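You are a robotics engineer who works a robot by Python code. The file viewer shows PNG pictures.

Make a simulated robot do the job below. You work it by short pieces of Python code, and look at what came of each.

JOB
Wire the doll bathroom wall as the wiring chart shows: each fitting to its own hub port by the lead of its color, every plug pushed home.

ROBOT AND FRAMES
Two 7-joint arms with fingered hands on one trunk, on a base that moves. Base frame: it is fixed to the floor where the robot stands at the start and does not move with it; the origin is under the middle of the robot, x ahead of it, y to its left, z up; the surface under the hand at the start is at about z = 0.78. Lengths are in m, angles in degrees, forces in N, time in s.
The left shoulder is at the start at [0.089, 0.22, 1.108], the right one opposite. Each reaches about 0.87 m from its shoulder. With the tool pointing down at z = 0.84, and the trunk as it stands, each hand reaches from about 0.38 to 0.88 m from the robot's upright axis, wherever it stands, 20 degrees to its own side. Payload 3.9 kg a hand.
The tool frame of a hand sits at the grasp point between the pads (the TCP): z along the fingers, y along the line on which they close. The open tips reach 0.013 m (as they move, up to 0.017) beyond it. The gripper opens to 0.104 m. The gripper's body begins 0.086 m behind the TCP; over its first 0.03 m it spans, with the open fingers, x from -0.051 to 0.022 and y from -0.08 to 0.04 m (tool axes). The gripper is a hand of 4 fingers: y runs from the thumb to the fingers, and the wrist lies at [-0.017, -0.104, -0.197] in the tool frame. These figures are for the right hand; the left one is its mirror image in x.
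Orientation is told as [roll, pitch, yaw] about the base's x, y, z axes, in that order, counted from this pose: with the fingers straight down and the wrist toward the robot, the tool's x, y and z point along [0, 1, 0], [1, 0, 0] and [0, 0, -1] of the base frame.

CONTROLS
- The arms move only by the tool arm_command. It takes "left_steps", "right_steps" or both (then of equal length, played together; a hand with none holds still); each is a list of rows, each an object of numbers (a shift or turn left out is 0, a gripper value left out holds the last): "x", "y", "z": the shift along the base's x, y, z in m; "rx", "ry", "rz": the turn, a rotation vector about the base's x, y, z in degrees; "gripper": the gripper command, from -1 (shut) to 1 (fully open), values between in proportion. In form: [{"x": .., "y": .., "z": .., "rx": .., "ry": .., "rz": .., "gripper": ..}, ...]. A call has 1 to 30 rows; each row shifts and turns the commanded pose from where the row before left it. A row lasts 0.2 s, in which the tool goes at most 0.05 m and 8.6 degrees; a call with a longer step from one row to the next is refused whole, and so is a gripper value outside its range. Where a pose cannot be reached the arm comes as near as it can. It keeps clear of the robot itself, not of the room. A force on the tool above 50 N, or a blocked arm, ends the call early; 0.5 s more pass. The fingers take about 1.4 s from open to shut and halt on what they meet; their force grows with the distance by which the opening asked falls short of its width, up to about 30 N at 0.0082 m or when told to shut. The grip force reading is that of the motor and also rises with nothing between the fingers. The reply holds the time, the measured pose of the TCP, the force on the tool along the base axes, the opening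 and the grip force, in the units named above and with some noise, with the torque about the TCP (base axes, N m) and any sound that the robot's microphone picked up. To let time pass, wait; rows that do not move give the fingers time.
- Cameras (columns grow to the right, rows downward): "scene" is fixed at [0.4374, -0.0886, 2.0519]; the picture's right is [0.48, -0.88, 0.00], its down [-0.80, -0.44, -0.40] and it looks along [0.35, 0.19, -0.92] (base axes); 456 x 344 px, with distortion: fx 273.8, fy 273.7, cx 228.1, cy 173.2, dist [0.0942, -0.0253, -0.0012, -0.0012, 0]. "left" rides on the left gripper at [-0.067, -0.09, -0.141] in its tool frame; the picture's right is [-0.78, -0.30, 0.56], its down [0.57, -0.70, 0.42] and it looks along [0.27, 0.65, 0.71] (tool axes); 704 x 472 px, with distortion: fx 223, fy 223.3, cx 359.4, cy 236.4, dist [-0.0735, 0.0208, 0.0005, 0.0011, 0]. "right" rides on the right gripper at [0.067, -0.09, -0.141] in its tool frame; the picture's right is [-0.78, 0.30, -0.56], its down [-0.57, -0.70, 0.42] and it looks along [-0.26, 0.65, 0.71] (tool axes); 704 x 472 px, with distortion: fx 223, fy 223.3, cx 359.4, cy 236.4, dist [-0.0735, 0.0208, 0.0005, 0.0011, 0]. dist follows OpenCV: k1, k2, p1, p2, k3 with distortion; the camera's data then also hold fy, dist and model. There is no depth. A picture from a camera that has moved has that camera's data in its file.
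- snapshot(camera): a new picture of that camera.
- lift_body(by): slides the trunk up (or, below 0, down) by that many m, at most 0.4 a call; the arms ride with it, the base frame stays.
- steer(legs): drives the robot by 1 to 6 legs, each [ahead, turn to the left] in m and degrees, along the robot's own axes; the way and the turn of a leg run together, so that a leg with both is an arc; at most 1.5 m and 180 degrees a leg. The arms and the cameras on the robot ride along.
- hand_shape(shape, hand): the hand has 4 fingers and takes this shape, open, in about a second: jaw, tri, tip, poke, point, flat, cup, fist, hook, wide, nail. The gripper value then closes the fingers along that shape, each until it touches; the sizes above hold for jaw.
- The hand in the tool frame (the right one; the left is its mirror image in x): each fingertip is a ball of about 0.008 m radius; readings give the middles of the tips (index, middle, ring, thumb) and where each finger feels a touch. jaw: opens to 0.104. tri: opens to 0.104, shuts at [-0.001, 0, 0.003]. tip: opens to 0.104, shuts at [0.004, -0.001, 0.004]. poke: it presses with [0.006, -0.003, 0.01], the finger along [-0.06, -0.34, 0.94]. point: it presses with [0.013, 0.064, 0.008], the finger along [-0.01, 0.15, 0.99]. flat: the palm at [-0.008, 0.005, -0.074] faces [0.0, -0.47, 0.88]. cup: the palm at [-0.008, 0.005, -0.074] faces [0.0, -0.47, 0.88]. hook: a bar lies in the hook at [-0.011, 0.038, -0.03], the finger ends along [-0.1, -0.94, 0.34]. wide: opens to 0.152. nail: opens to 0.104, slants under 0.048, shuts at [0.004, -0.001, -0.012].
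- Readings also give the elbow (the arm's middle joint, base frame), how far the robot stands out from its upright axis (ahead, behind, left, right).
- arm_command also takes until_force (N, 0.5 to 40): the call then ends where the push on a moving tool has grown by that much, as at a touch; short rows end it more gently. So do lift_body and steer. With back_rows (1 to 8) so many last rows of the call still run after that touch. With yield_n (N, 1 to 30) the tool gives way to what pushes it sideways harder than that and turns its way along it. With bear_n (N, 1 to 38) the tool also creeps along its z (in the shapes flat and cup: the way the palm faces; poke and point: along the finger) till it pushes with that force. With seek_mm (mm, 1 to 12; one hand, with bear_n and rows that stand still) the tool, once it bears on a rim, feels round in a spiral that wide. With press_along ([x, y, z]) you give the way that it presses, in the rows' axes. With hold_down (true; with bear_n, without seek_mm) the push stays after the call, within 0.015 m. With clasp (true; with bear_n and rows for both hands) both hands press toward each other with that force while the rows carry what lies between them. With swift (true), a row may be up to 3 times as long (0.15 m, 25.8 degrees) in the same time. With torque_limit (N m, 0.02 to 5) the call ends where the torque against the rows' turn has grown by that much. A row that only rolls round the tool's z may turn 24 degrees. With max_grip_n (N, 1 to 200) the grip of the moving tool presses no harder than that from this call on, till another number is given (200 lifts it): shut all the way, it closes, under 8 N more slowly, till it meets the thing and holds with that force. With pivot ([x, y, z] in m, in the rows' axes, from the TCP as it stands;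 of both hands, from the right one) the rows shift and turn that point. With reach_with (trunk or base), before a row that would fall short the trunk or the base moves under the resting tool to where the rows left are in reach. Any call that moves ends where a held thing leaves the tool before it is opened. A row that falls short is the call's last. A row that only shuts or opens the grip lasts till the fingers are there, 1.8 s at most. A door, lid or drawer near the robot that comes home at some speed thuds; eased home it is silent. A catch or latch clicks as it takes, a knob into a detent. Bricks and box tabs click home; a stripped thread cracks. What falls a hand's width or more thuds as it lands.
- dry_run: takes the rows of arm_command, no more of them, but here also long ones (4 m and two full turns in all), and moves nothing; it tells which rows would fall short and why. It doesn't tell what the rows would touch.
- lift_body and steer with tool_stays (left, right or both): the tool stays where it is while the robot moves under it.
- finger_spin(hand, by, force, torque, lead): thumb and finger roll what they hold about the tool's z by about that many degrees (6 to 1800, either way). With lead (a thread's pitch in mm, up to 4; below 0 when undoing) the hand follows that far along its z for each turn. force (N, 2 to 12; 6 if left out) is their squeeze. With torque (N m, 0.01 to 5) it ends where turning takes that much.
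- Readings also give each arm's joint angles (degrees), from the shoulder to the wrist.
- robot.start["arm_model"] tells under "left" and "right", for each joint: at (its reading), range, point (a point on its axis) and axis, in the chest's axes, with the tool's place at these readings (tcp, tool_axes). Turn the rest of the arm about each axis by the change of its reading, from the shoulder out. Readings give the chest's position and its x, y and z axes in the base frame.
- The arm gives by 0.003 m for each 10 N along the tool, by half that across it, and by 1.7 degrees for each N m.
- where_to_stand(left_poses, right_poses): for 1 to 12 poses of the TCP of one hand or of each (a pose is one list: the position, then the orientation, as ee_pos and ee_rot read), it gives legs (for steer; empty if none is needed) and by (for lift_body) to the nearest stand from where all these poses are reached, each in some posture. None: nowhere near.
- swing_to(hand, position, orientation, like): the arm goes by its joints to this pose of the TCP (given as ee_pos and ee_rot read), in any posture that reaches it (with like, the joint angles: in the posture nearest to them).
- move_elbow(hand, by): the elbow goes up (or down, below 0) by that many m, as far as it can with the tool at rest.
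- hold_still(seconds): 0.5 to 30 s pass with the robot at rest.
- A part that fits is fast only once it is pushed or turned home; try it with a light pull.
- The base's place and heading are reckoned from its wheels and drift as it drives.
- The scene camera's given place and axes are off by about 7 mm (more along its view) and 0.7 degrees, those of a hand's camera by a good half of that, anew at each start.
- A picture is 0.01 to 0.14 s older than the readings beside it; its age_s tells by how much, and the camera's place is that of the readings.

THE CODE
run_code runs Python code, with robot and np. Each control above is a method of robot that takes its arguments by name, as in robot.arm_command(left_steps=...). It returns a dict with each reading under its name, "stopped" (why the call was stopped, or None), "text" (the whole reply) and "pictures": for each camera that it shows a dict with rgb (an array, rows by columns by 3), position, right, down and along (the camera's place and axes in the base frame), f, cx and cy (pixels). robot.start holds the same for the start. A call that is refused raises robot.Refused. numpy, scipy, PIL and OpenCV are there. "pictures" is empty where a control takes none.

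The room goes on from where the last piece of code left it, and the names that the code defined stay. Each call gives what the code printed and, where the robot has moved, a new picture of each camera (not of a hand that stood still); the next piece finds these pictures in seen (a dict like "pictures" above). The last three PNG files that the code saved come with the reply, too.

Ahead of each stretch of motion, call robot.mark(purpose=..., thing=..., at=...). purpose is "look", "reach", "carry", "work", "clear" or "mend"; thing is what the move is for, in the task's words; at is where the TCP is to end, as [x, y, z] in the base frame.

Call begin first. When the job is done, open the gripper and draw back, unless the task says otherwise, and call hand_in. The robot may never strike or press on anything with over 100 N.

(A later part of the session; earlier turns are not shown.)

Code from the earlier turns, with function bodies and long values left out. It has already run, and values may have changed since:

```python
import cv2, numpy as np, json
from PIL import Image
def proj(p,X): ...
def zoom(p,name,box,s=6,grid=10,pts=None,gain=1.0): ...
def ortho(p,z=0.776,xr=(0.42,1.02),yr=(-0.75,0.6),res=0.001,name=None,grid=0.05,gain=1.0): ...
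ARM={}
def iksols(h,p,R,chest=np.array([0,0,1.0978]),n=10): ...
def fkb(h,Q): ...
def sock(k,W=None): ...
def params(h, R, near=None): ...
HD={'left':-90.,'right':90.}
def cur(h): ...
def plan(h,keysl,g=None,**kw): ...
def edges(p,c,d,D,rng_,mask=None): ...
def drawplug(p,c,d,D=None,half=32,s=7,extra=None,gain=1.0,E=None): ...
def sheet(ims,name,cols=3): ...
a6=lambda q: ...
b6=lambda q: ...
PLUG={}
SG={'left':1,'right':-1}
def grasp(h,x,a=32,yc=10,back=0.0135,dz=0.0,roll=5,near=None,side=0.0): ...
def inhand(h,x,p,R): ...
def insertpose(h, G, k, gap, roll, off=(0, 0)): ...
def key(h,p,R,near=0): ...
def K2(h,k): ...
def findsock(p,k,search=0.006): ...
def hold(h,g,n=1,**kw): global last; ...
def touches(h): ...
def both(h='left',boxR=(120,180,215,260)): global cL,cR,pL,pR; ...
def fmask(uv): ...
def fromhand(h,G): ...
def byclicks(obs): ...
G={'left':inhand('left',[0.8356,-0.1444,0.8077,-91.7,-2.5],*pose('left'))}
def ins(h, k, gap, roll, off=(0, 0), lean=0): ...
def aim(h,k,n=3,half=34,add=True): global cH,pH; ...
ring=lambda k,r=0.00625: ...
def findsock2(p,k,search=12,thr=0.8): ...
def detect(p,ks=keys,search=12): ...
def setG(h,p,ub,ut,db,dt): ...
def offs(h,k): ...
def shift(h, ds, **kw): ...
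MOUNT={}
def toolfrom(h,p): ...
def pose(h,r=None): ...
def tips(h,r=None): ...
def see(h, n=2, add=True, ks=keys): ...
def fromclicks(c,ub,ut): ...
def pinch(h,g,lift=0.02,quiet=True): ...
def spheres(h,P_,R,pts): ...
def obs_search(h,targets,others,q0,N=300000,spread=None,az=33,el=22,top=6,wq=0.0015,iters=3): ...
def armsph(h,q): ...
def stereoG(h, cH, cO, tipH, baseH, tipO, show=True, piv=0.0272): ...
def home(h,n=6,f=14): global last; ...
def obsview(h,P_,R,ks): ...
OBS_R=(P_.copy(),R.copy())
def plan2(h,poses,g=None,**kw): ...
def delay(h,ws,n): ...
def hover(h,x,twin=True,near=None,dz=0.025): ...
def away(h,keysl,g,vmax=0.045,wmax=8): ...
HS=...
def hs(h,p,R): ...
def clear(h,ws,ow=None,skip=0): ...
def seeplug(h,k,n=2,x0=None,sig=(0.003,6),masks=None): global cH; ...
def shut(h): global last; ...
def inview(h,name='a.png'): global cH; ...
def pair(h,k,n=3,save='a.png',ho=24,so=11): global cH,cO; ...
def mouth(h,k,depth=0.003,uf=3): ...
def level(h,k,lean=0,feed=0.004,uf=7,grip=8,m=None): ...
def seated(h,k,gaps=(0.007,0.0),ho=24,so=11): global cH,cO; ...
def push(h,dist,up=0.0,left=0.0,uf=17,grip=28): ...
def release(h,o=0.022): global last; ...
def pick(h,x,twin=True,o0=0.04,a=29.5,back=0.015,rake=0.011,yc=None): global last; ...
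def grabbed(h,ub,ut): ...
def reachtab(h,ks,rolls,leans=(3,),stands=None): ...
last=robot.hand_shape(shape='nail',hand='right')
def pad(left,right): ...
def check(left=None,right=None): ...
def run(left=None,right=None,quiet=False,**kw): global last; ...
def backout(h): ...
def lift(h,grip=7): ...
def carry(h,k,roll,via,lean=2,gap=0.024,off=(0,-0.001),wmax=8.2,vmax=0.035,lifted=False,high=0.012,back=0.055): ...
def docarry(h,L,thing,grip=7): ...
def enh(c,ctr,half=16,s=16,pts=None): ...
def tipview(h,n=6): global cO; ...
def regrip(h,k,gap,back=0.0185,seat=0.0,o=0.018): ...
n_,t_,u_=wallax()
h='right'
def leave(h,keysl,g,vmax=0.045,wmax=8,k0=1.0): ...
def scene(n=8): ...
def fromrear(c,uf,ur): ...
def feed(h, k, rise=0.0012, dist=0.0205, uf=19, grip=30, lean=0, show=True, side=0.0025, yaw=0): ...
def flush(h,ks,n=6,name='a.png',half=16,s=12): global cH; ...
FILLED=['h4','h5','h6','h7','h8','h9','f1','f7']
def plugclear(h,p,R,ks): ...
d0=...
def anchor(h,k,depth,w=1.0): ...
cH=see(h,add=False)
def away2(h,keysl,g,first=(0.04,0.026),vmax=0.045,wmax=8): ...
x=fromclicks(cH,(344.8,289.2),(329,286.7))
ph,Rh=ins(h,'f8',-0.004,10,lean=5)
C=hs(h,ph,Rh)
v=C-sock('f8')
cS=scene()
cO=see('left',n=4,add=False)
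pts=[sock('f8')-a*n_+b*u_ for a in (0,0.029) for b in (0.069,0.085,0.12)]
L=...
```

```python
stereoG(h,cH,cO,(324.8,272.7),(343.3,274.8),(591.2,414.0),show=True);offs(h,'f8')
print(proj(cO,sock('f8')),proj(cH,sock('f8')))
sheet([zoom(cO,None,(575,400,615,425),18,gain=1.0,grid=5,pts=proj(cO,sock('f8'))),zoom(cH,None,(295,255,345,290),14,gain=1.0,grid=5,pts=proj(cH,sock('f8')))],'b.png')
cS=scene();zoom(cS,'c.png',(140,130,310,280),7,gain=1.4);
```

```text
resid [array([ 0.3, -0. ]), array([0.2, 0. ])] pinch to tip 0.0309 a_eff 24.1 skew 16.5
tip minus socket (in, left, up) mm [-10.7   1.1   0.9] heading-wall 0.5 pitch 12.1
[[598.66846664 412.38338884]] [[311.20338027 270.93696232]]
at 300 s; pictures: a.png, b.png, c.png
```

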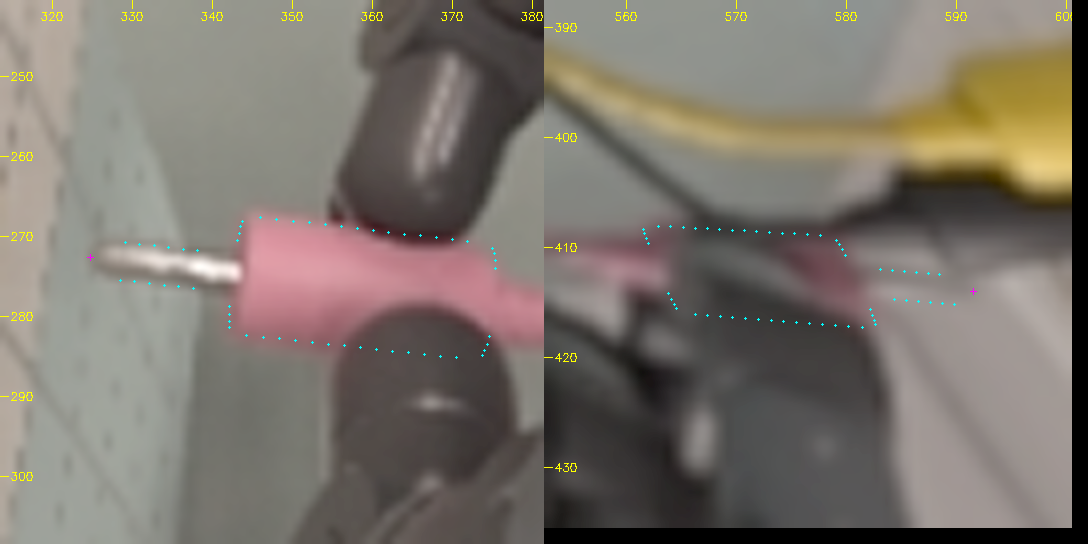

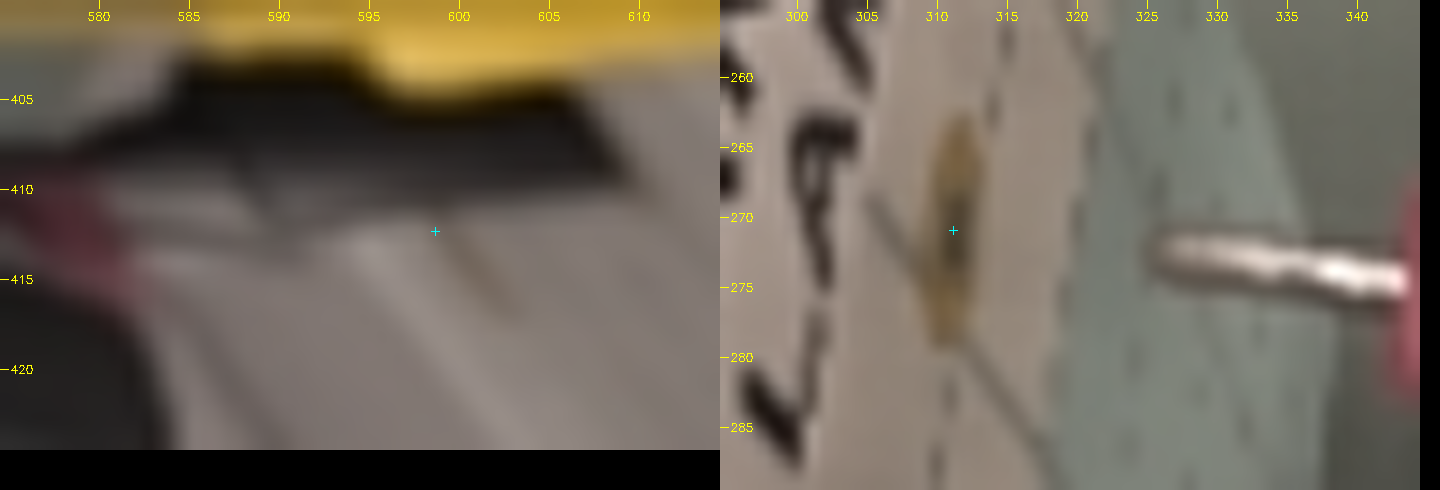

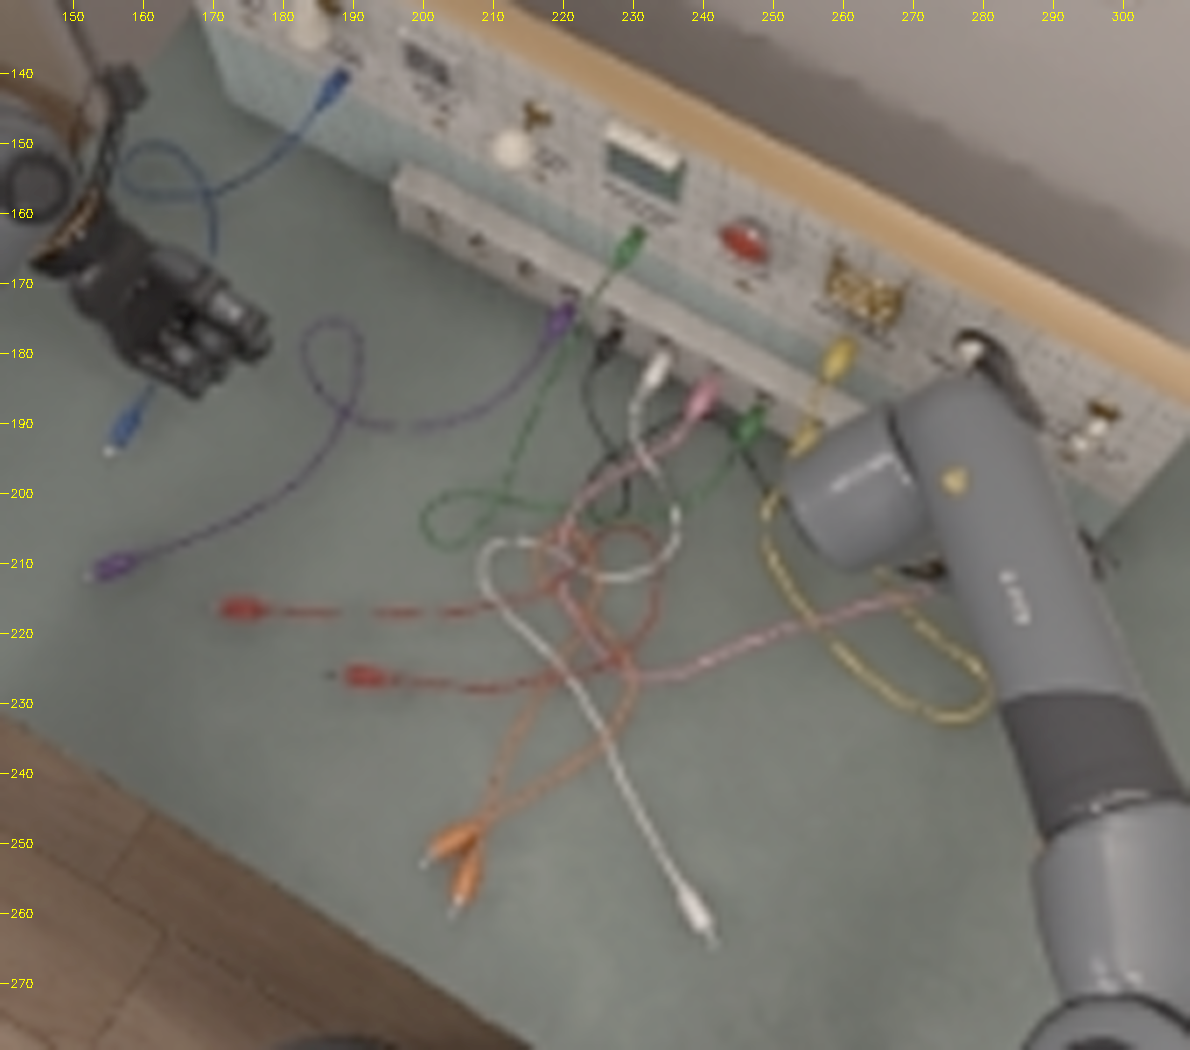

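```python
stereoG(h,cH,cO,(324.8,272.7),(343.3,274.8),(590.7,413.9),show=False)
robot.mark(purpose='work',thing='pink plug into the candle lamp socket',at=[float(v) for v in pose(h)[0]+0.024*n_])
r=mouth(h,'f8')
pair(h,'f8',ho=24,so=11)
```

```text
resid [array([ 0.7, -0. ]), array([0.4, 0. ])] pinch to tip 0.0309 a_eff 24.3 skew 16.4
tip minus socket (in, left, up) mm [-10.7   1.1   0.8] heading-wall 0.4 pitch 11.8
t 301.6 stopped None
["right joints allow a turn about the tool's z of: [360.0, -100.0]"]
right {'ee_pos': [0.8941, -0.1667, 0.9137], 'ee_rot': [32.9, 13.3, -106.1], 'ft_force': [-3.3, -0.6, -0.3], 'wrist_torque': [0.02, -0.05, 0.01], 'opening': 0.0042, 'grip_force': 3.5, 'fingertips': [[0.0078, 0.0072, -0.0112], [-0.0096, -0.0027, -0.0528], [-0.0301, -0.0045, -0.0609], [0.0007, -0.0146, -0.0126]], 'touch': [[0.0059, 0.0021, -0.0093], None, None, [0.0028, -0.008, -0.0104]], 'joint angles': [107.2, 39.0, -113.7, 65.9, -92.5, 79.1, -13.4], 'elbow': [0.5542, -0.2766, 1.2192]}
chest [0.1941, -0.0011, 1.1005] [0.1965, -0.0004, 0.0]
right sockets {'f8': np.float64(0.1)} shift mm [ 1.  -0.7  0.2]
left sockets {'f3': np.float64(0.1), 'h1': np.float64(0.1), 'h2': np.float64(0.1), 'h3': np.float64(0.2)} shift mm [ 1.4  0.2 -0.2]
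tip minus socket (in, left, up) mm [ 2.7  0.5 -0.9] heading-wall 0.3 pitch 11.8
predicted own base/tip [[343.2, 274.8], [324.8, 272.7]] other tip [[600.1 410.9]]
at 302 s; pictures: scene, right, a.png
```

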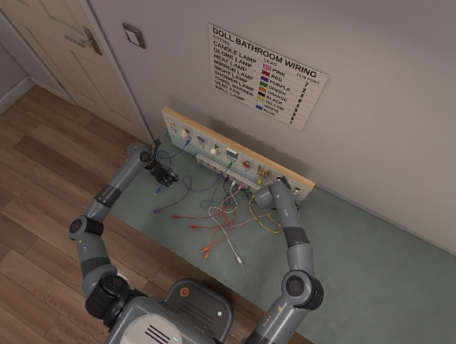

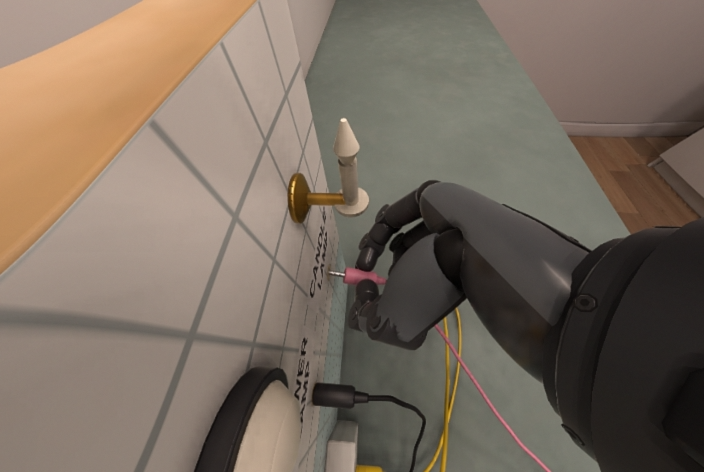

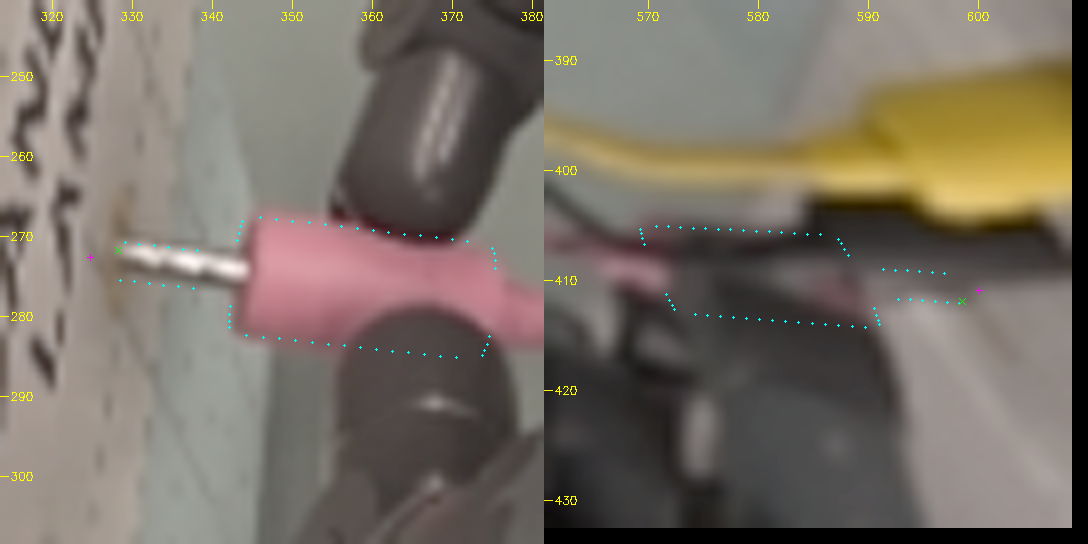

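```python
r=feed(h,'f8',lean=1.5,dist=0.0225,uf=21,show=False)
seated(h,'f8',(0.0,))
```

```text
angle 11.8 off [0.  1.2 7.9]
right clearance wall/lamps/table/other [-0.002 -0.003  0.136  0.363] at rows [0 0 0 0]
None [-3.9, -0.6, -1.2] 8.5
t 304.6 stopped None
["right joints allow a turn about the tool's z of: [360.0, -100.0]", 'heard: snap']
right {'ee_pos': [0.9082, -0.1643, 0.9234], 'ee_rot': [34.3, 13.3, -106.0], 'ft_force': [-16.8, -2.2, -1.3], 'wrist_torque': [0.0, -0.09, -0.02], 'opening': 0.0016, 'grip_force': 30.2, 'fingertips': [[0.0084, 0.0081, -0.0104], [-0.0108, -0.0022, -0.0571], [-0.0299, -0.0041, -0.0639], [-0.0019, -0.0119, -0.0146]], 'touch': [[0.0039, 0.0039, -0.0039], None, None, [0.0027, -0.0071, -0.0065]], 'joint angles': [106.7, 36.9, -113.2, 61.0, -92.7, 79.2, -15.2], 'elbow': [0.5582, -0.2619, 1.2159]}
chest [0.1915, -0.0001, 1.1029] [0.1964, -0.0004, 0.0]
tips [[0.9062, -0.1751, 0.9345], [0.9013, -0.1529, 0.9368]]
touch 0 [ 0.9078 -0.1694  0.9278]
touch 3 [ 0.9083 -0.1588  0.9317]
left sockets {'f3': np.float64(0.0), 'h1': np.float64(0.2), 'h2': np.float64(0.2), 'h3': np.float64(0.1)} shift mm [ 0.  -0.   0.6]
pinch minus socket [-12.6   1.7   2.6]
at 306 s; pictures: scene, right, a.png
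```

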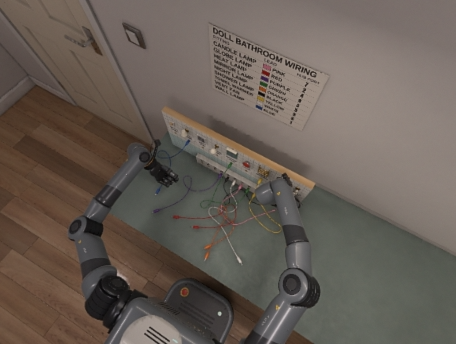

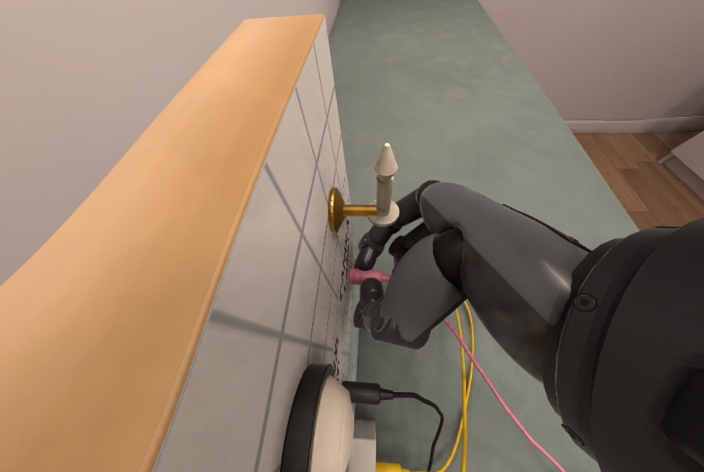

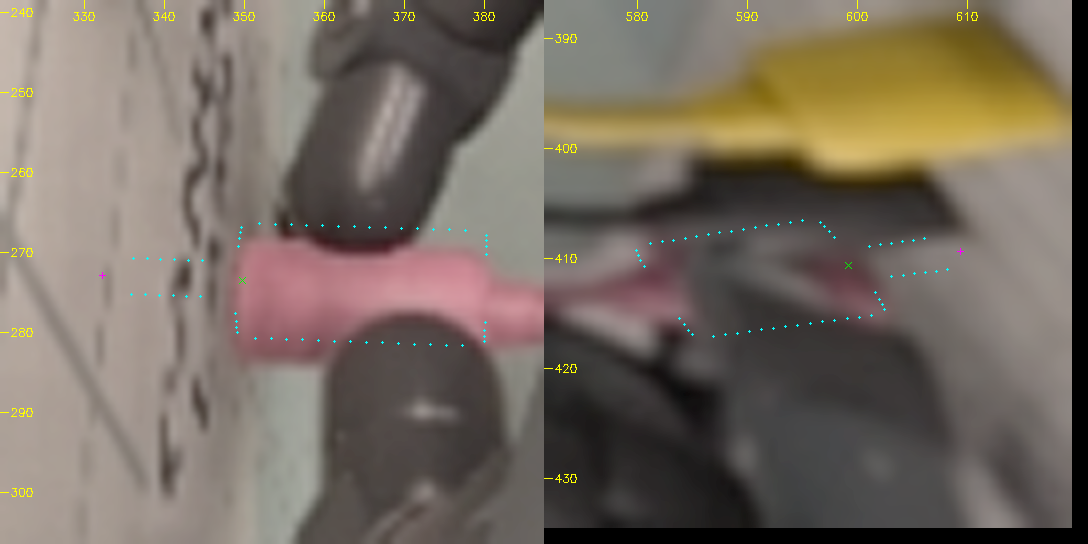

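```python
robot.mark(purpose='clear',thing='pink plug in the candle lamp socket',at=[float(v) for v in pose(h)[0]])
release(h);FILLED.append('f8')
print(OBS_R, OBS_R[0]+OBS_R[1]@MOUNT['right'][0], params('right',OBS_R[1],143))
```

```text
None 0.0232 [-1.0, -0.8, -0.2] None []
(array([ 0.69588908, -0.05747527,  0.89114789]), array([[ 0.7688473 ,  0.21049825, -0.60379162],
       [ 0.54572112,  0.27612328,  0.79116647],
       [ 0.33326008, -0.93778804,  0.0974233 ]])) [ 0.81389352 -0.15771311  0.98409184] (np.float64(142.68048298503743), np.float64(106.2954430786134), np.float64(69.6833448092163))
at 308 s; pictures: scene, right
```

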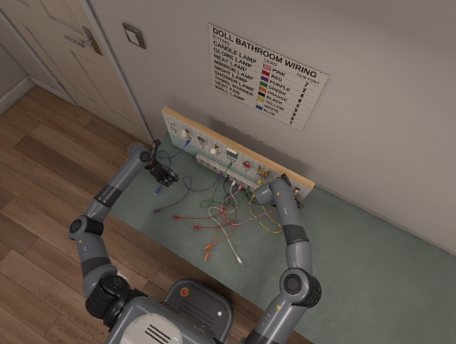

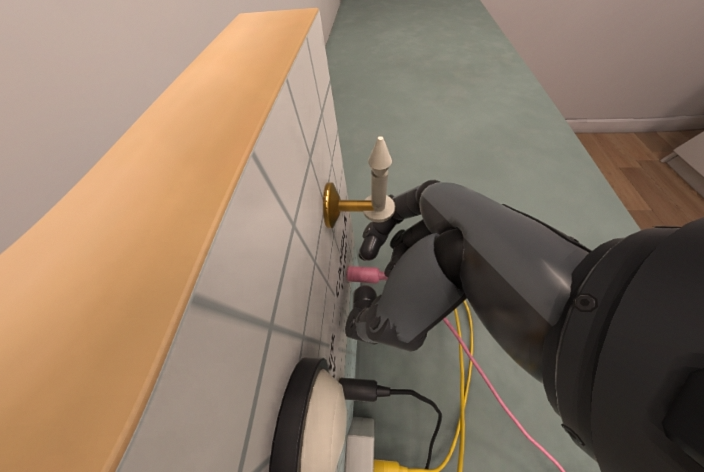

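```python
cS=scene(12);cO=see('left',n=4,add=False)
zoom(cS,'a.png',(145,180,255,275),10,gain=1.3,grid=5)
Image.fromarray(cO['rgb']).resize((1408,944),Image.BICUBIC).save('b.png')
```

```text
left sockets {'f3': np.float64(0.0), 'h1': np.float64(0.1), 'h2': np.float64(0.2), 'h3': np.float64(0.1)} shift mm [-0.4  0.3  0.4]
at 308 s; pictures: a.png, b.png
```

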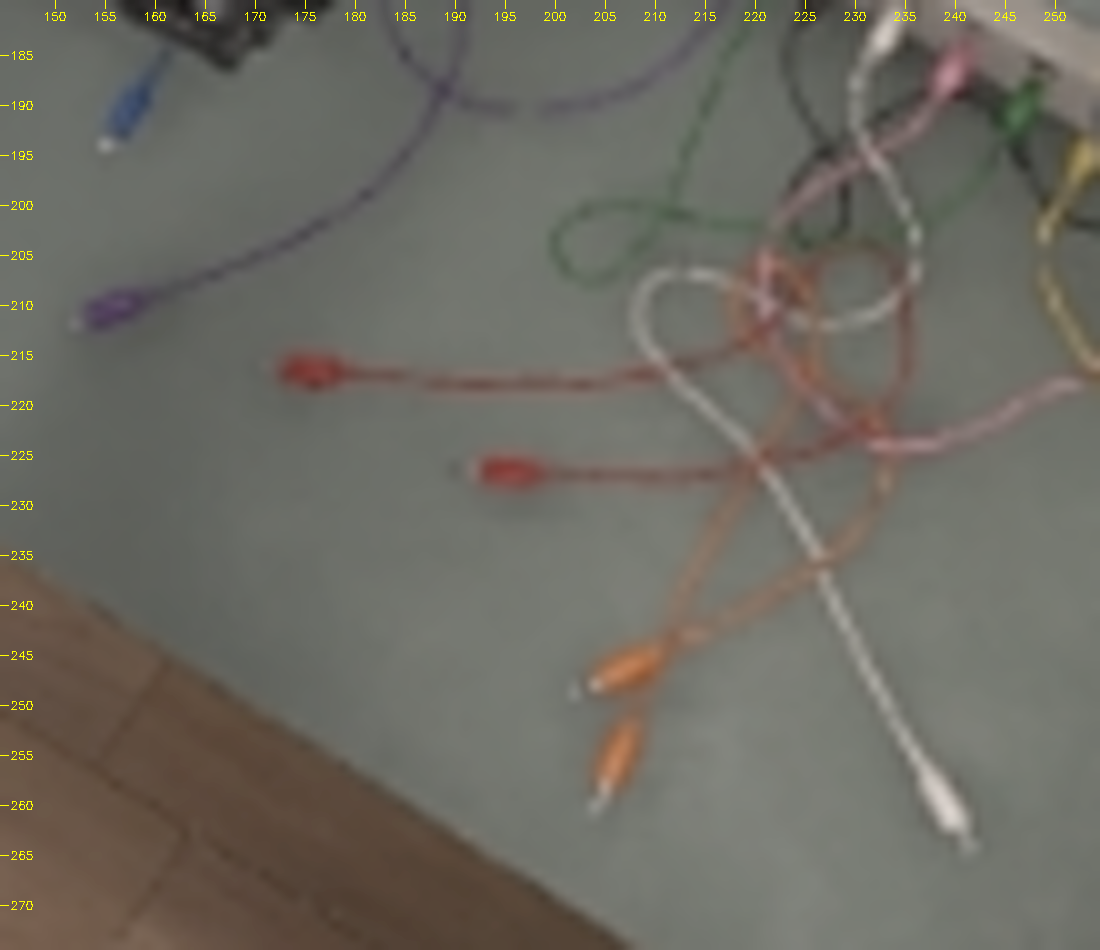

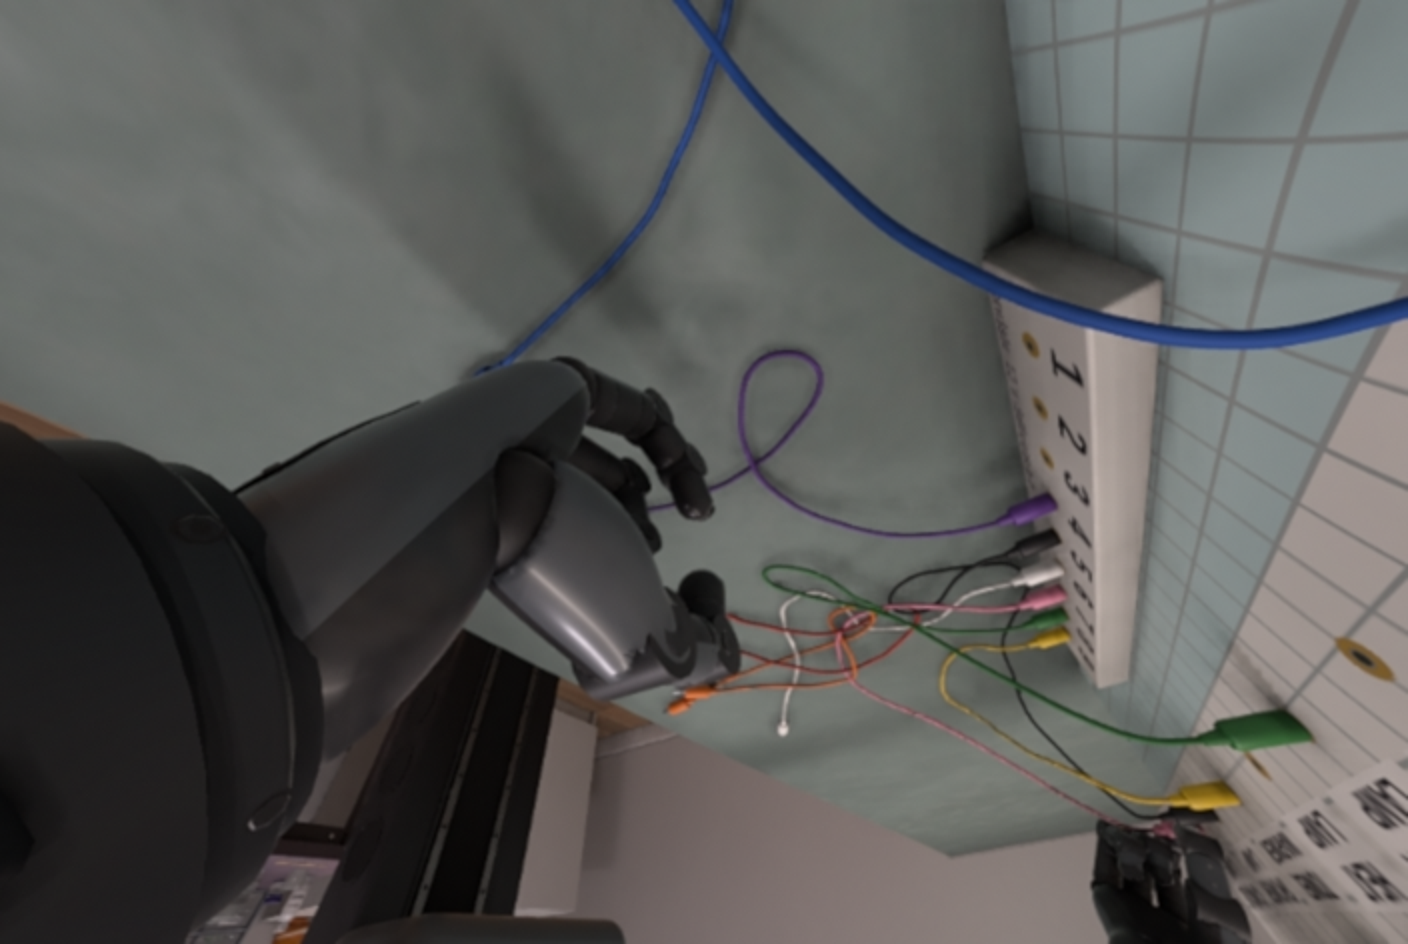

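```python
cO=see('left',n=12,add=False);cH=see('right',n=4,add=False)
zoom(cO,'a.png',(325,275,485,375),10,gain=1.3)
ortho(cO,z=0.783,xr=(0.5,0.9),yr=(-0.15,0.3),res=0.0004,name='b.png',gain=1.3);
```

```text
left sockets {'f3': np.float64(0.0), 'h1': np.float64(0.1), 'h2': np.float64(0.1), 'h3': np.float64(0.1)} shift mm [-0.4  0.3  0.4]
at 308 s; pictures: a.png, b.png
```

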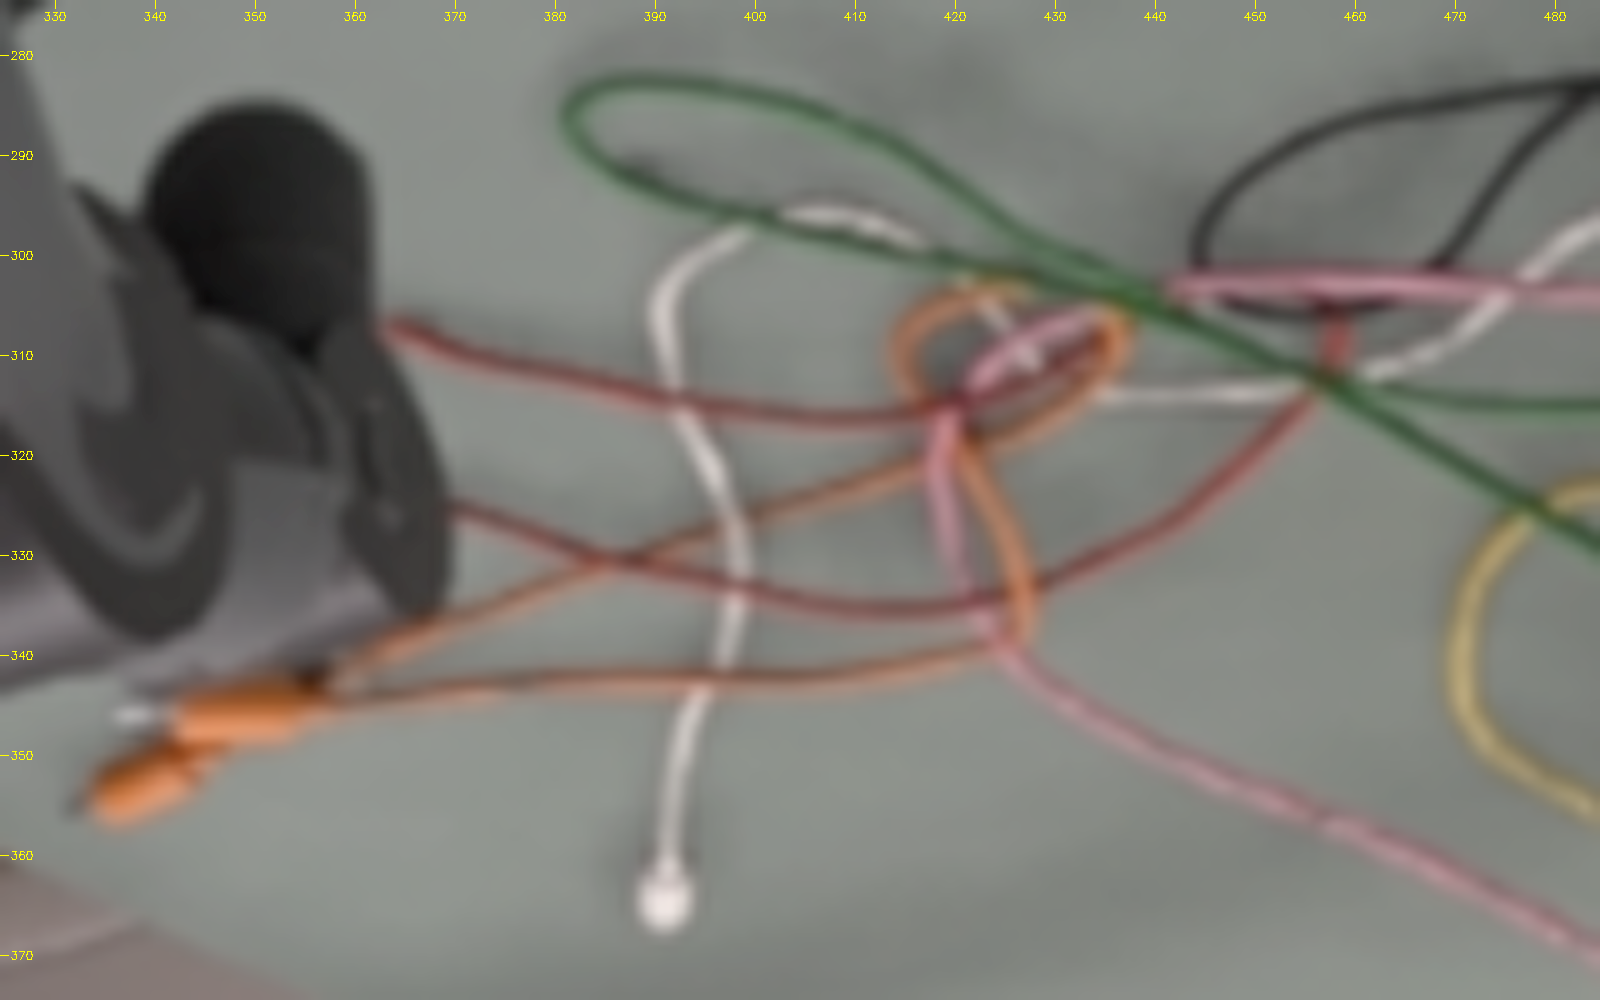

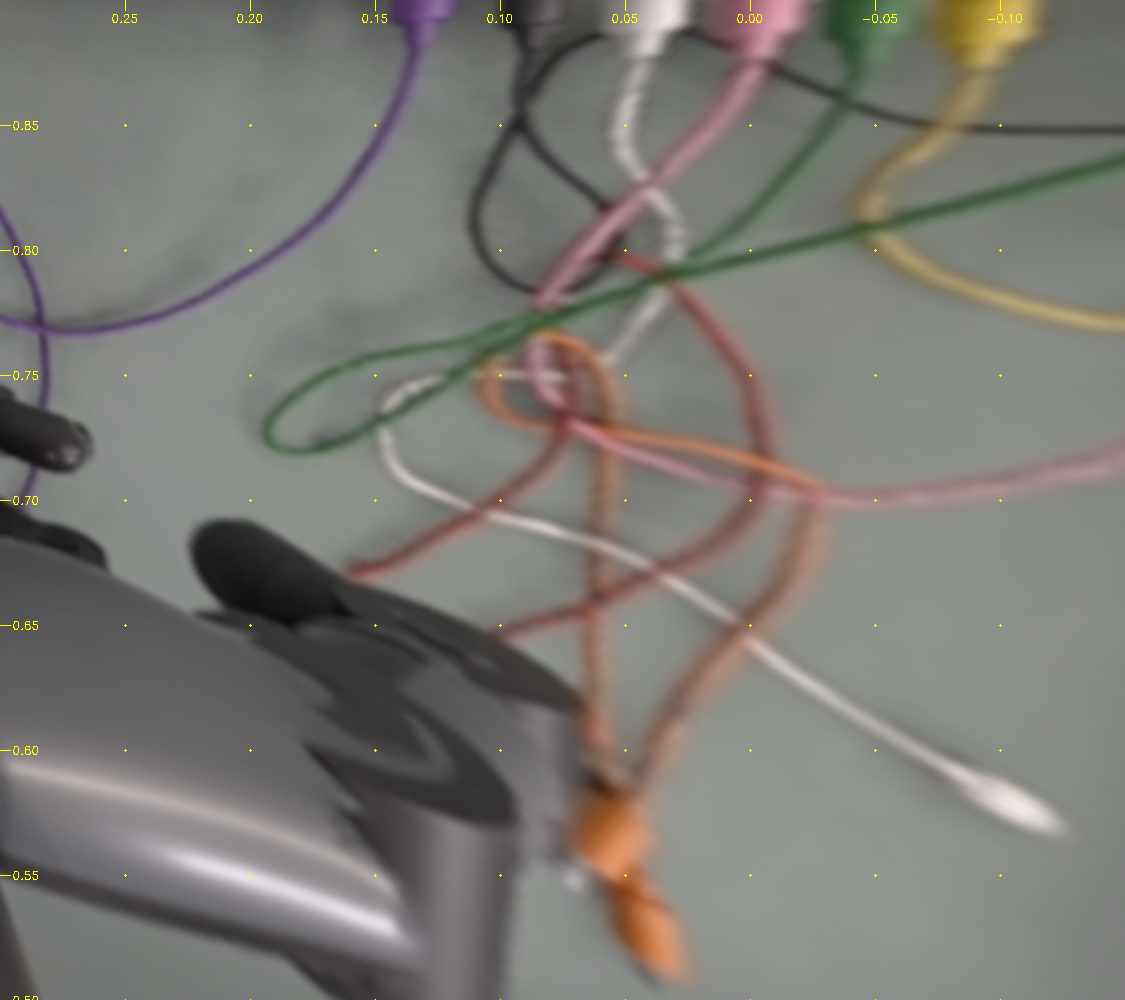

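```python
for k,(f,r_) in dict(or1=((203.9,247.9),(209.6,245.3)),or2=((205.1,257.7),(207.4,251.9)),red1=((172.5,216.5),(178.5,216.6)),red2=((192.5,226.7),(198.5,226.8)),pur2=((153.2,211.2),(159,209.6)),blue2=((155.8,192.7),(159,187.5)),wh1=((240.6,262.4),(237.3,257))).items():
    PLUG[k]=fromrear(cS,f,r_);print(k,PLUG[k].round(4))
print(fromclicks(cO,(342,346),(336,345.9)))
h='left';print(SG,HD['left'],cur('left'),last['left_joint_angles'] if 'left_joint_angles' in last else [k for k in last if 'joint' in k])
st=(0.195,0,0,1.095)
for k in ('or1','or2','red1','red2','pur2','blue2','wh1'):
    kk=hover(h,PLUG[k],twin=False,near=170,dz=0);p,R=K2(h,kk)
    print(k,round(kk[1]),[(q.round().astype(int).tolist(),round(m)) for q,m,e in iksols(h,p,R,chest=np.array([0.195,0,1.097]),n=14)[:3]])
```

```text
or1 [5.596000e-01 7.540000e-02 7.862000e-01 1.423571e+02 0.000000e+00]
or2 [ 5.263000e-01  4.970000e-02  7.862000e-01 -1.724934e+02  0.000000e+00]
red1 [  0.6132   0.2761   0.7862 117.197    0.    ]
red2 [  0.6162   0.1695   0.7862 117.248    0.    ]
pur2 [  0.5923   0.3687   0.7862 134.7317   0.    ]
blue2 [   0.674     0.4103    0.7862 -176.6712    0.    ]
wh1 [ 5.82900e-01 -9.67000e-02  7.86200e-01 -1.19475e+02  0.00000e+00]
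[5.59212551e-01 7.09944059e-02 7.86200000e-01 1.36285744e+02
 0.00000000e+00]
{'left': 1, 'right': -1} 30.92641692766151 (array([0.75708066, 0.31998233, 0.8693549 ]), np.float64(31.439651259564755), np.float64(-28.685026252110823), np.float64(-74.9376433003014)) ['left_joint angles', 'right_joint angles', "right joints allow a turn about the tool's z of"]
or1 153 [([72, 49, -94, 87, -50, 75, 110], 40), ([56, 48, -64, 106, 114, -85, -43], 30), ([121, 16, -147, 89, -157, -63, -102], 0)]
or2 199 [([79, 69, -112, 113, -38, 32, 131], 31), ([19, 51, -37, 129, 86, -72, -3], 15), ([65, 72, -85, 130, 110, -38, -8], 14)]
red1 128 [([75, 60, -101, 76, -59, 97, 72], 18), ([71, 62, -85, 96, 120, -98, -86], 17)]
red2 128 [([77, 47, -99, 74, -54, 94, 83], 21), ([72, 49, -81, 93, 121, -97, -75], 18)]
pur2 146 [([69, 73, -99, 74, -55, 96, 71], 19), ([59, 75, -75, 93, 121, -99, -86], 16), ([96, -7, 130, 93, 61, 99, 1], 16)]
blue2 194 [([53, 66, -77, 40, -43, 96, 91], 19), ([43, 64, -41, 61, 117, -99, -64], 16), ([83, 20, 130, 62, 86, 111, 47], 4)]
wh1 252 [([46, 47, -63, 119, -138, 51, -106], 25), ([4, 15, -49, 127, 12, -73, 49], 17), ([35, 44, -72, 129, 19, -57, 87], 15)]
at 308 s; pictures: none, as the robot has not moved
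```

```python
print(last['left_joint angles'],last['right_joint angles'],G['left'])
dL=d0*np.array([-1,1,1]);G['left']=(np.array([-0.0163,-0.0082,-0.002]),dL)
CH=np.array(last['chest position']);others=[];LQ={}
items={}
for k,near in (('or1',150),('or2',200),('red1',130),('red2',130),('pur2',140),('blue2',190),('wh1',-110)):
    items[k]=K2('left',hover('left',PLUG[k],twin=False,near=near,dz=0.0))
for k,ro in (('h3',-20),('h2',-25),('h1',-25),('f5',-10),('f3',-10),('f2',-10),('f0',-10)):
    items[k]=ins('left',k,-0.002,ro,lean=4)
for k,(p,R) in items.items():
    S_=[s for s in iksols('left',p,R,chest=CH,n=16) if s[0][5]>0 and s[0][4]<0 and s[0][2]<0]
    if not S_: print(k,'none');continue
    LQ[k]=S_[0][0];print(k,S_[0][0].round(),round(S_[0][1]));others.append(armsph('left',S_[0][0]))
T=[sock(k)-0.012*n_ for k in ('f0','f2','f3','f5','h1','h2','h3')]
qo,Po,Ro=obs_search('right',T,others,last['right_joint angles'],N=200000,az=26,el=26,wq=0.001)
obsview('right',Po,Ro,('f0','f2','f3','f5','h1','h2','h3'))
```

```text
[27.9, 63.4, -14.1, 83.5, 106.6, -95.9, 111.2] [107.1, 37.6, -113.3, 62.9, -93.1, 79.0, -14.1] (array([-0.0148, -0.0057, -0.003 ]), array([-0.83018723, -0.26005865,  0.49311121]))
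or1 [ 71.  49. -93.  86. -51.  76. 110.] 39
or2 [  75.   69. -108.  112.  -41.   33.  133.] 32
red1 [ 72.  60. -97.  76. -61.  98.  73.] 17
red2 [ 76.  46. -99.  73. -55.  94.  82.] 21
pur2 [ 64.  73. -93.  73. -58.  97.  72.] 18
blue2 [ 57.  67. -88.  41. -35.  94.  89.] 21
wh1 [  54.   49.  -71.  118. -138.   47.  -99.] 26
h3 none
h2 [  89.   23. -119.   49. -122.   92.  -16.] 23
h1 [  88.   28. -118.   52. -124.   90.  -16.] 25
f5 [ 101.    7. -108.   30. -108.   97.  -28.] 18
f3 [ 102.   33. -112.   57. -111.   90.  -24.] 25
f2 [  99.   44. -109.   62. -117.   87.  -27.] 28
f0 [  92.   59. -103.   60. -125.   76.  -37.] 39
[ 58  50 -56  49 -57 101 -81] pen 0.000 px/mm 0.57 tcp [ 0.783 -0.162  0.89 ] [-61. -71.  65.] cam [ 0.905 -0.272  0.963] elbow [ 0.51 -0.39  1.04]
[ 59  53 -55  50 -58 104 -76] pen 0.000 px/mm 0.57 tcp [ 0.778 -0.177  0.905] [-60. -68.  61.] cam [ 0.902 -0.285  0.979] elbow [ 0.51 -0.4   1.05]
[ 50  53 -45  62 -64  96 -69] pen 0.000 px/mm 0.57 tcp [ 0.767 -0.147  0.887] [-61. -65.  64.] cam [ 0.879 -0.264  0.967] elbow [ 0.48 -0.41  1.02]
[ 56  51 -58  52 -45 107 -66] pen 0.000 px/mm 0.57 tcp [ 0.753 -0.144  0.913] [-80. -90.  50.] cam [ 0.885 -0.265  0.939] elbow [ 0.5  -0.39  1.03]
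[ 52  50 -47  57 -61  99 -70] pen 0.000 px/mm 0.57 tcp [ 0.772 -0.141  0.889] [-67. -73.  63.] cam [ 0.888 -0.26   0.959] elbow [ 0.49 -0.4   1.02]
[ 67  73 -83  87 -45  60 -77] pen 0.000 px/mm 0.56 tcp [ 0.754 -0.123  0.874] [-26. -24.  74.] cam [ 0.829 -0.24   0.988] elbow [ 0.46 -0.45  1.11]
f0 [ 72. 408.] px/mm up 0.90 along 0.99 az 1 el 2
f2 [ 76. 402.] px/mm up 1.09 along 1.20 az 1 el 3
f3 [ 80. 397.] px/mm up 1.21 along 1.34 az 1 el 3
f5 [ 90. 382.] px/mm up 1.58 along 1.77 az 1 el 5
h1 [139. 319.] px/mm up 0.60 along 0.70 az 0 el 14
h2 [143. 313.] px/mm up 0.62 along 0.73 az 0 el 15
h3 [147. 306.] px/mm up 0.64 along 0.76 az -1 el 17
at 308 s; pictures: none, as the robot has not moved
```

```python
h='left';print(ARM['left']['rng'])
for k,ros in (('h3',(-18,-25,-32,-42)),('h2',(-28,)),('h1',(-28,)),('f5',(-10,)),('f3',(-10,)),('f0',(-10,))):
  for ro in ros:
    p,R=ins(h,k,-0.006,ro,lean=5)
    print(k,ro,[(q.round().astype(int).tolist(),round(m)) for q,m,e in iksols(h,p,R,chest=CH,n=24)[:4]]);p,R=ins(h,k,-0.002,ro,lean=5);print(plugclear(h,p,R,[{'h3':'h4','h2':'h3','h1':'h2','f5':'f4','f3':'f4','f0':'f1'}[k]]),end=' ');clear(h,[(p,R)])
for near in (153,-207):
    hv=hover(h,PLUG['or1'],twin=True,near=near)
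    mid=(np.array([0.66,0.22,0.90]),(31+hv[1])/2,15,-25)
    L=plan(h,[mid,hv],vmax=0.045,wmax=8);print(near,len(L),check(left=L))
```

```text
[[ -66.  170.]
 [ -23.  147.]
 [-147.  147.]
 [   2.  144.]
 [-164.  164.]
 [-115.  115.]
 [-172.  172.]]
h3 -18 [([90, 22, -115, 49, -119, 90, -15], 25), ([41, -7, -9, 48, -60, -91, 137], 16), ([39, -9, 3, 70, 110, 90, -66], 14)]
{'h4': -8} left clearance wall/lamps/table/other [-0.002  0.052  0.012  0.102] at rows [0 0 0 0]
h3 -25 [([89, 17, -118, 43, -121, 93, -16], 22), ([43, -4, -16, 42, -59, -94, 140], 19), ([40, -9, 1, 65, 104, 90, -63], 14)]
{'h4': -4} left clearance wall/lamps/table/other [-0.002  0.069  0.007  0.111] at rows [0 0 0 0]
h3 -32 [([86, 12, -119, 36, -125, 97, -19], 18), ([46, -5, -16, 34, -65, -94, 143], 18), ([42, -9, -1, 59, 100, 92, -60], 14), ([47, -20, 29, 34, -109, -82, 143], 3)]
{'h4': 1} left clearance wall/lamps/table/other [-0.003  0.089  0.002  0.12 ] at rows [0 0 0 0]
h3 -42 [([51, -6, -19, 19, -68, -96, 150], 17), ([80, 3, -122, 22, -132, 99, -25], 16), ([46, -10, -1, 48, 91, 94, -55], 13)]
{'h4': 7} left clearance wall/lamps/table/other [-0.005  0.119 -0.007  0.14 ] at rows [0 0 0 0]
h2 -28 [([88, 20, -119, 45, -124, 93, -16], 22), ([41, -5, -7, 43, -70, -89, 138], 18), ([38, -5, 0, 67, 105, 89, -64], 18)]
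{'h3': -2} left clearance wall/lamps/table/other [-0.003  0.078  0.005  0.139] at rows [0 0 0 0]
h1 -28 [([87, 25, -120, 48, -125, 91, -16], 24), ([39, -3, -4, 46, -71, -85, 136], 20), ([38, 10, -14, 68, 125, 95, -61], 20)]
{'h2': -2} left clearance wall/lamps/table/other [-0.003  0.079  0.005  0.162] at rows [0 0 0 0]
f5 -10 [([101, 6, -108, 28, -109, 97, -28], 18), ([69, -16, -8, 30, -47, -102, 140], 7), ([65, -18, 9, 53, 112, 103, -63], 5)]
{'f4': 24} left clearance wall/lamps/table/other [-0.004  0.003  0.135 -0.071] at rows [0 0 0 0]
f3 -10 [([92, 36, -90, 58, -130, 98, -27], 17), ([50, -11, 14, 77, 113, 94, -80], 12), ([52, 4, -20, 59, -35, -104, 128], 11), ([57, -21, 28, 54, -83, -84, 118], 2)]
{'f4': 5} left clearance wall/lamps/table/other [-0.004  0.001  0.135  0.025] at rows [0 0 0 0]
f0 -10 [([92, 58, -104, 59, -124, 75, -36], 40), ([48, 10, 13, 59, -48, -79, 108], 33), ([52, -3, 43, 79, 115, 70, -100], 20), ([95, -13, 110, 80, 65, 34, -100], 10)]
{'f1': 5} left clearance wall/lamps/table/other [-0.004 -0.001  0.135  0.248] at rows [0 0 0 0]
153 23 left hand would fall short: row 7, 8, 9, 10, 11, 12, 13, 14, 15, 16, 17, 18, 19, 20, 21, 22, 23 (row 7: joint 7 at its end (1 is at the shoulder); short by 0.01 m and 7.0 degrees; another posture of the arm reaches the last pose; with reach_with the robot looks for a place from which the rows are in reach)
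-207 30 every row is in reach
at 308 s; pictures: scene
```

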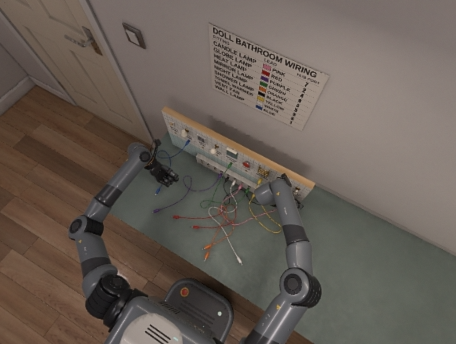

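```python
for k,ros in (('h3',(18,25,32,42)),('h2',(20,28)),('h1',(20,28,)),('f5',(10,)),('f3',(10,)),('f2',(10,)),('f0',(10,))):
  for ro in ros:
    p,R=ins(h,k,-0.006,ro,lean=5)
    print(k,ro,[(q.round().astype(int).tolist(),round(m)) for q,m,e in iksols(h,p,R,chest=CH,n=24)[:4]]);p,R=ins(h,k,-0.002,ro,lean=5);print(plugclear(h,p,R,[{'h3':'h4','h2':'h3','h1':'h2','f5':'f4','f3':'f4','f2':'f1','f0':'f1'}[k]]),end=' ');clear(h,[(p,R)])
hv=hover(h,PLUG['or1'],twin=True,near=153);p,R=K2(h,hv);p=p+[0,0,0.07]
q1=[s for s in iksols(h,p,R,chest=CH,n=16) if s[0][5]>0][0][0];q0=np.array(last['left_joint angles']);print(q1.round())
Q=np.linspace(q0,q1,11);P_,R_,pts,_=fkb(h,Q);C,rad=spheres(h,P_+CH,R_,pts+CH)
for i in range(11): print((P_[i]+CH).round(3),'maxx',(C[i,:,0]+rad).max().round(3),'minz',(C[i,:,2]-rad).min().round(3))
```

```text
h3 18 [([90, 45, -106, 66, -104, 67, -17], 41), ([38, -1, -6, 71, -24, -93, 128], 22), ([44, 28, -41, 79, 17, -97, 153], 18)]
{'h4': -2} left clearance wall/lamps/table/other [0.    0.009 0.014 0.121] at rows [0 0 0 0]
h3 25 [([78, 51, -86, 68, -112, 70, -23], 45), ([38, -5, 3, 72, -24, -92, 123], 18), ([41, -16, 32, 85, 140, 88, -84], 7)]
{'h4': 2} left clearance wall/lamps/table/other [ 0.001 -0.013  0.012  0.139] at rows [0 0 0 0]
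h3 32 [([77, 53, -86, 68, -105, 64, -26], 51), ([43, 36, -40, 84, 33, -90, 156], 16), ([40, -8, 11, 73, -23, -91, 119], 15), ([41, -14, 35, 84, 147, 90, -85], 9)]
{'h4': 7} left clearance wall/lamps/table/other [ 0.001 -0.015  0.007  0.159] at rows [0 0 0 0]
h3 42 [([65, 55, -69, 68, -105, 64, -34], 51), ([36, 23, -20, 82, 25, -92, 143], 23), ([41, -9, 18, 75, -16, -92, 115], 14), ([49, -20, 53, 85, 145, 88, -94], 3)]
{'h4': 13} left clearance wall/lamps/table/other [ 0.001 -0.001 -0.     0.191] at rows [0 0 0 0]
h2 20 [([83, 52, -96, 67, -109, 67, -23], 48), ([37, -2, 2, 72, -26, -90, 122], 21), ([40, -14, 33, 85, 137, 85, -87], 9)]
{'h3': -1} left clearance wall/lamps/table/other [ 0.    -0.012  0.013  0.161] at rows [0 0 0 0]
h2 28 [([74, 56, -82, 68, -110, 67, -28], 48), ([38, -2, 7, 73, -20, -91, 119], 21), ([44, -16, 42, 85, 140, 86, -91], 7)]
{'h3': 4} left clearance wall/lamps/table/other [ 0.001 -0.009  0.01   0.183] at rows [0 0 0 0]
h1 20 [([74, 56, -82, 68, -117, 70, -29], 45), ([36, 12, -8, 74, -10, -92, 127], 23), ([42, -13, 40, 85, 136, 82, -92], 10)]
{'h2': -1} left clearance wall/lamps/table/other [0.    0.004 0.013 0.196] at rows [0 0 0 0]
h1 28 [([71, 59, -78, 67, -111, 66, -33], 49), ([39, -2, 13, 72, -21, -89, 113], 21), ([47, -15, 50, 85, 139, 83, -97], 8)]
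{'h2': 4} left clearance wall/lamps/table/other [0.001 0.014 0.01  0.219] at rows [0 0 0 0]
f5 10 [([103, 22, -104, 45, -98, 86, -21], 29), ([62, -9, -15, 51, -24, -106, 140], 9), ([61, -18, 17, 66, 125, 102, -67], 5)]
{'f4': 13} left clearance wall/lamps/table/other [-0.     0.012  0.135 -0.082] at rows [0 0 0 0]
f3 10 [([105, 43, -115, 62, -94, 75, -25], 32), ([54, -11, 14, 63, -48, -95, 116], 12), ([53, -14, 28, 82, 124, 95, -86], 9), ([55, 24, -36, 74, 10, -108, 144], 7)]
{'f4': 22} left clearance wall/lamps/table/other [-0.    -0.009  0.135  0.07 ] at rows [0 0 0 0]
f2 10 [([93, 54, -96, 64, -110, 79, -32], 36), ([50, 2, 6, 67, -33, -97, 114], 18), ([56, 40, -43, 79, 25, -102, 147], 13), ([54, -11, 37, 84, 124, 89, -94], 12)]
{'f1': 13} left clearance wall/lamps/table/other [-0.     0.004  0.135  0.146] at rows [0 0 0 0]
f0 10 [([83, 65, -86, 57, -114, 71, -49], 44), ([57, 59, -52, 75, 40, -86, 141], 29), ([58, 4, 36, 58, -47, -80, 95], 27), ([47, 28, -5, 65, -5, -92, 115], 23)]
{'f1': 22} left clearance wall/lamps/table/other [-0.     0.003  0.135  0.298] at rows [0 0 0 0]
[ 76.  53. -86.  90. -49.  87. 113.]
[0.757 0.32  0.871] maxx 0.863 minz 0.825
[0.84  0.327 0.862] maxx 0.889 minz 0.82
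[0.915 0.325 0.889] maxx 0.945 minz 0.852
[0.969 0.296 0.947] maxx 1.004 minz 0.91
[0.989 0.231 1.015] maxx 1.028 minz 0.963
[0.964 0.139 1.069] maxx 1.005 minz 0.973
[0.898 0.043 1.085] maxx 0.953 minz 0.983
[ 0.802 -0.027  1.057] maxx 0.872 minz 0.99
[ 0.702 -0.048  0.995] maxx 0.822 minz 0.963
[ 0.621 -0.01   0.923] maxx 0.802 minz 0.9
[0.576 0.074 0.872] maxx 0.781 minz 0.85
at 308 s; pictures: none, as the robot has not moved
```

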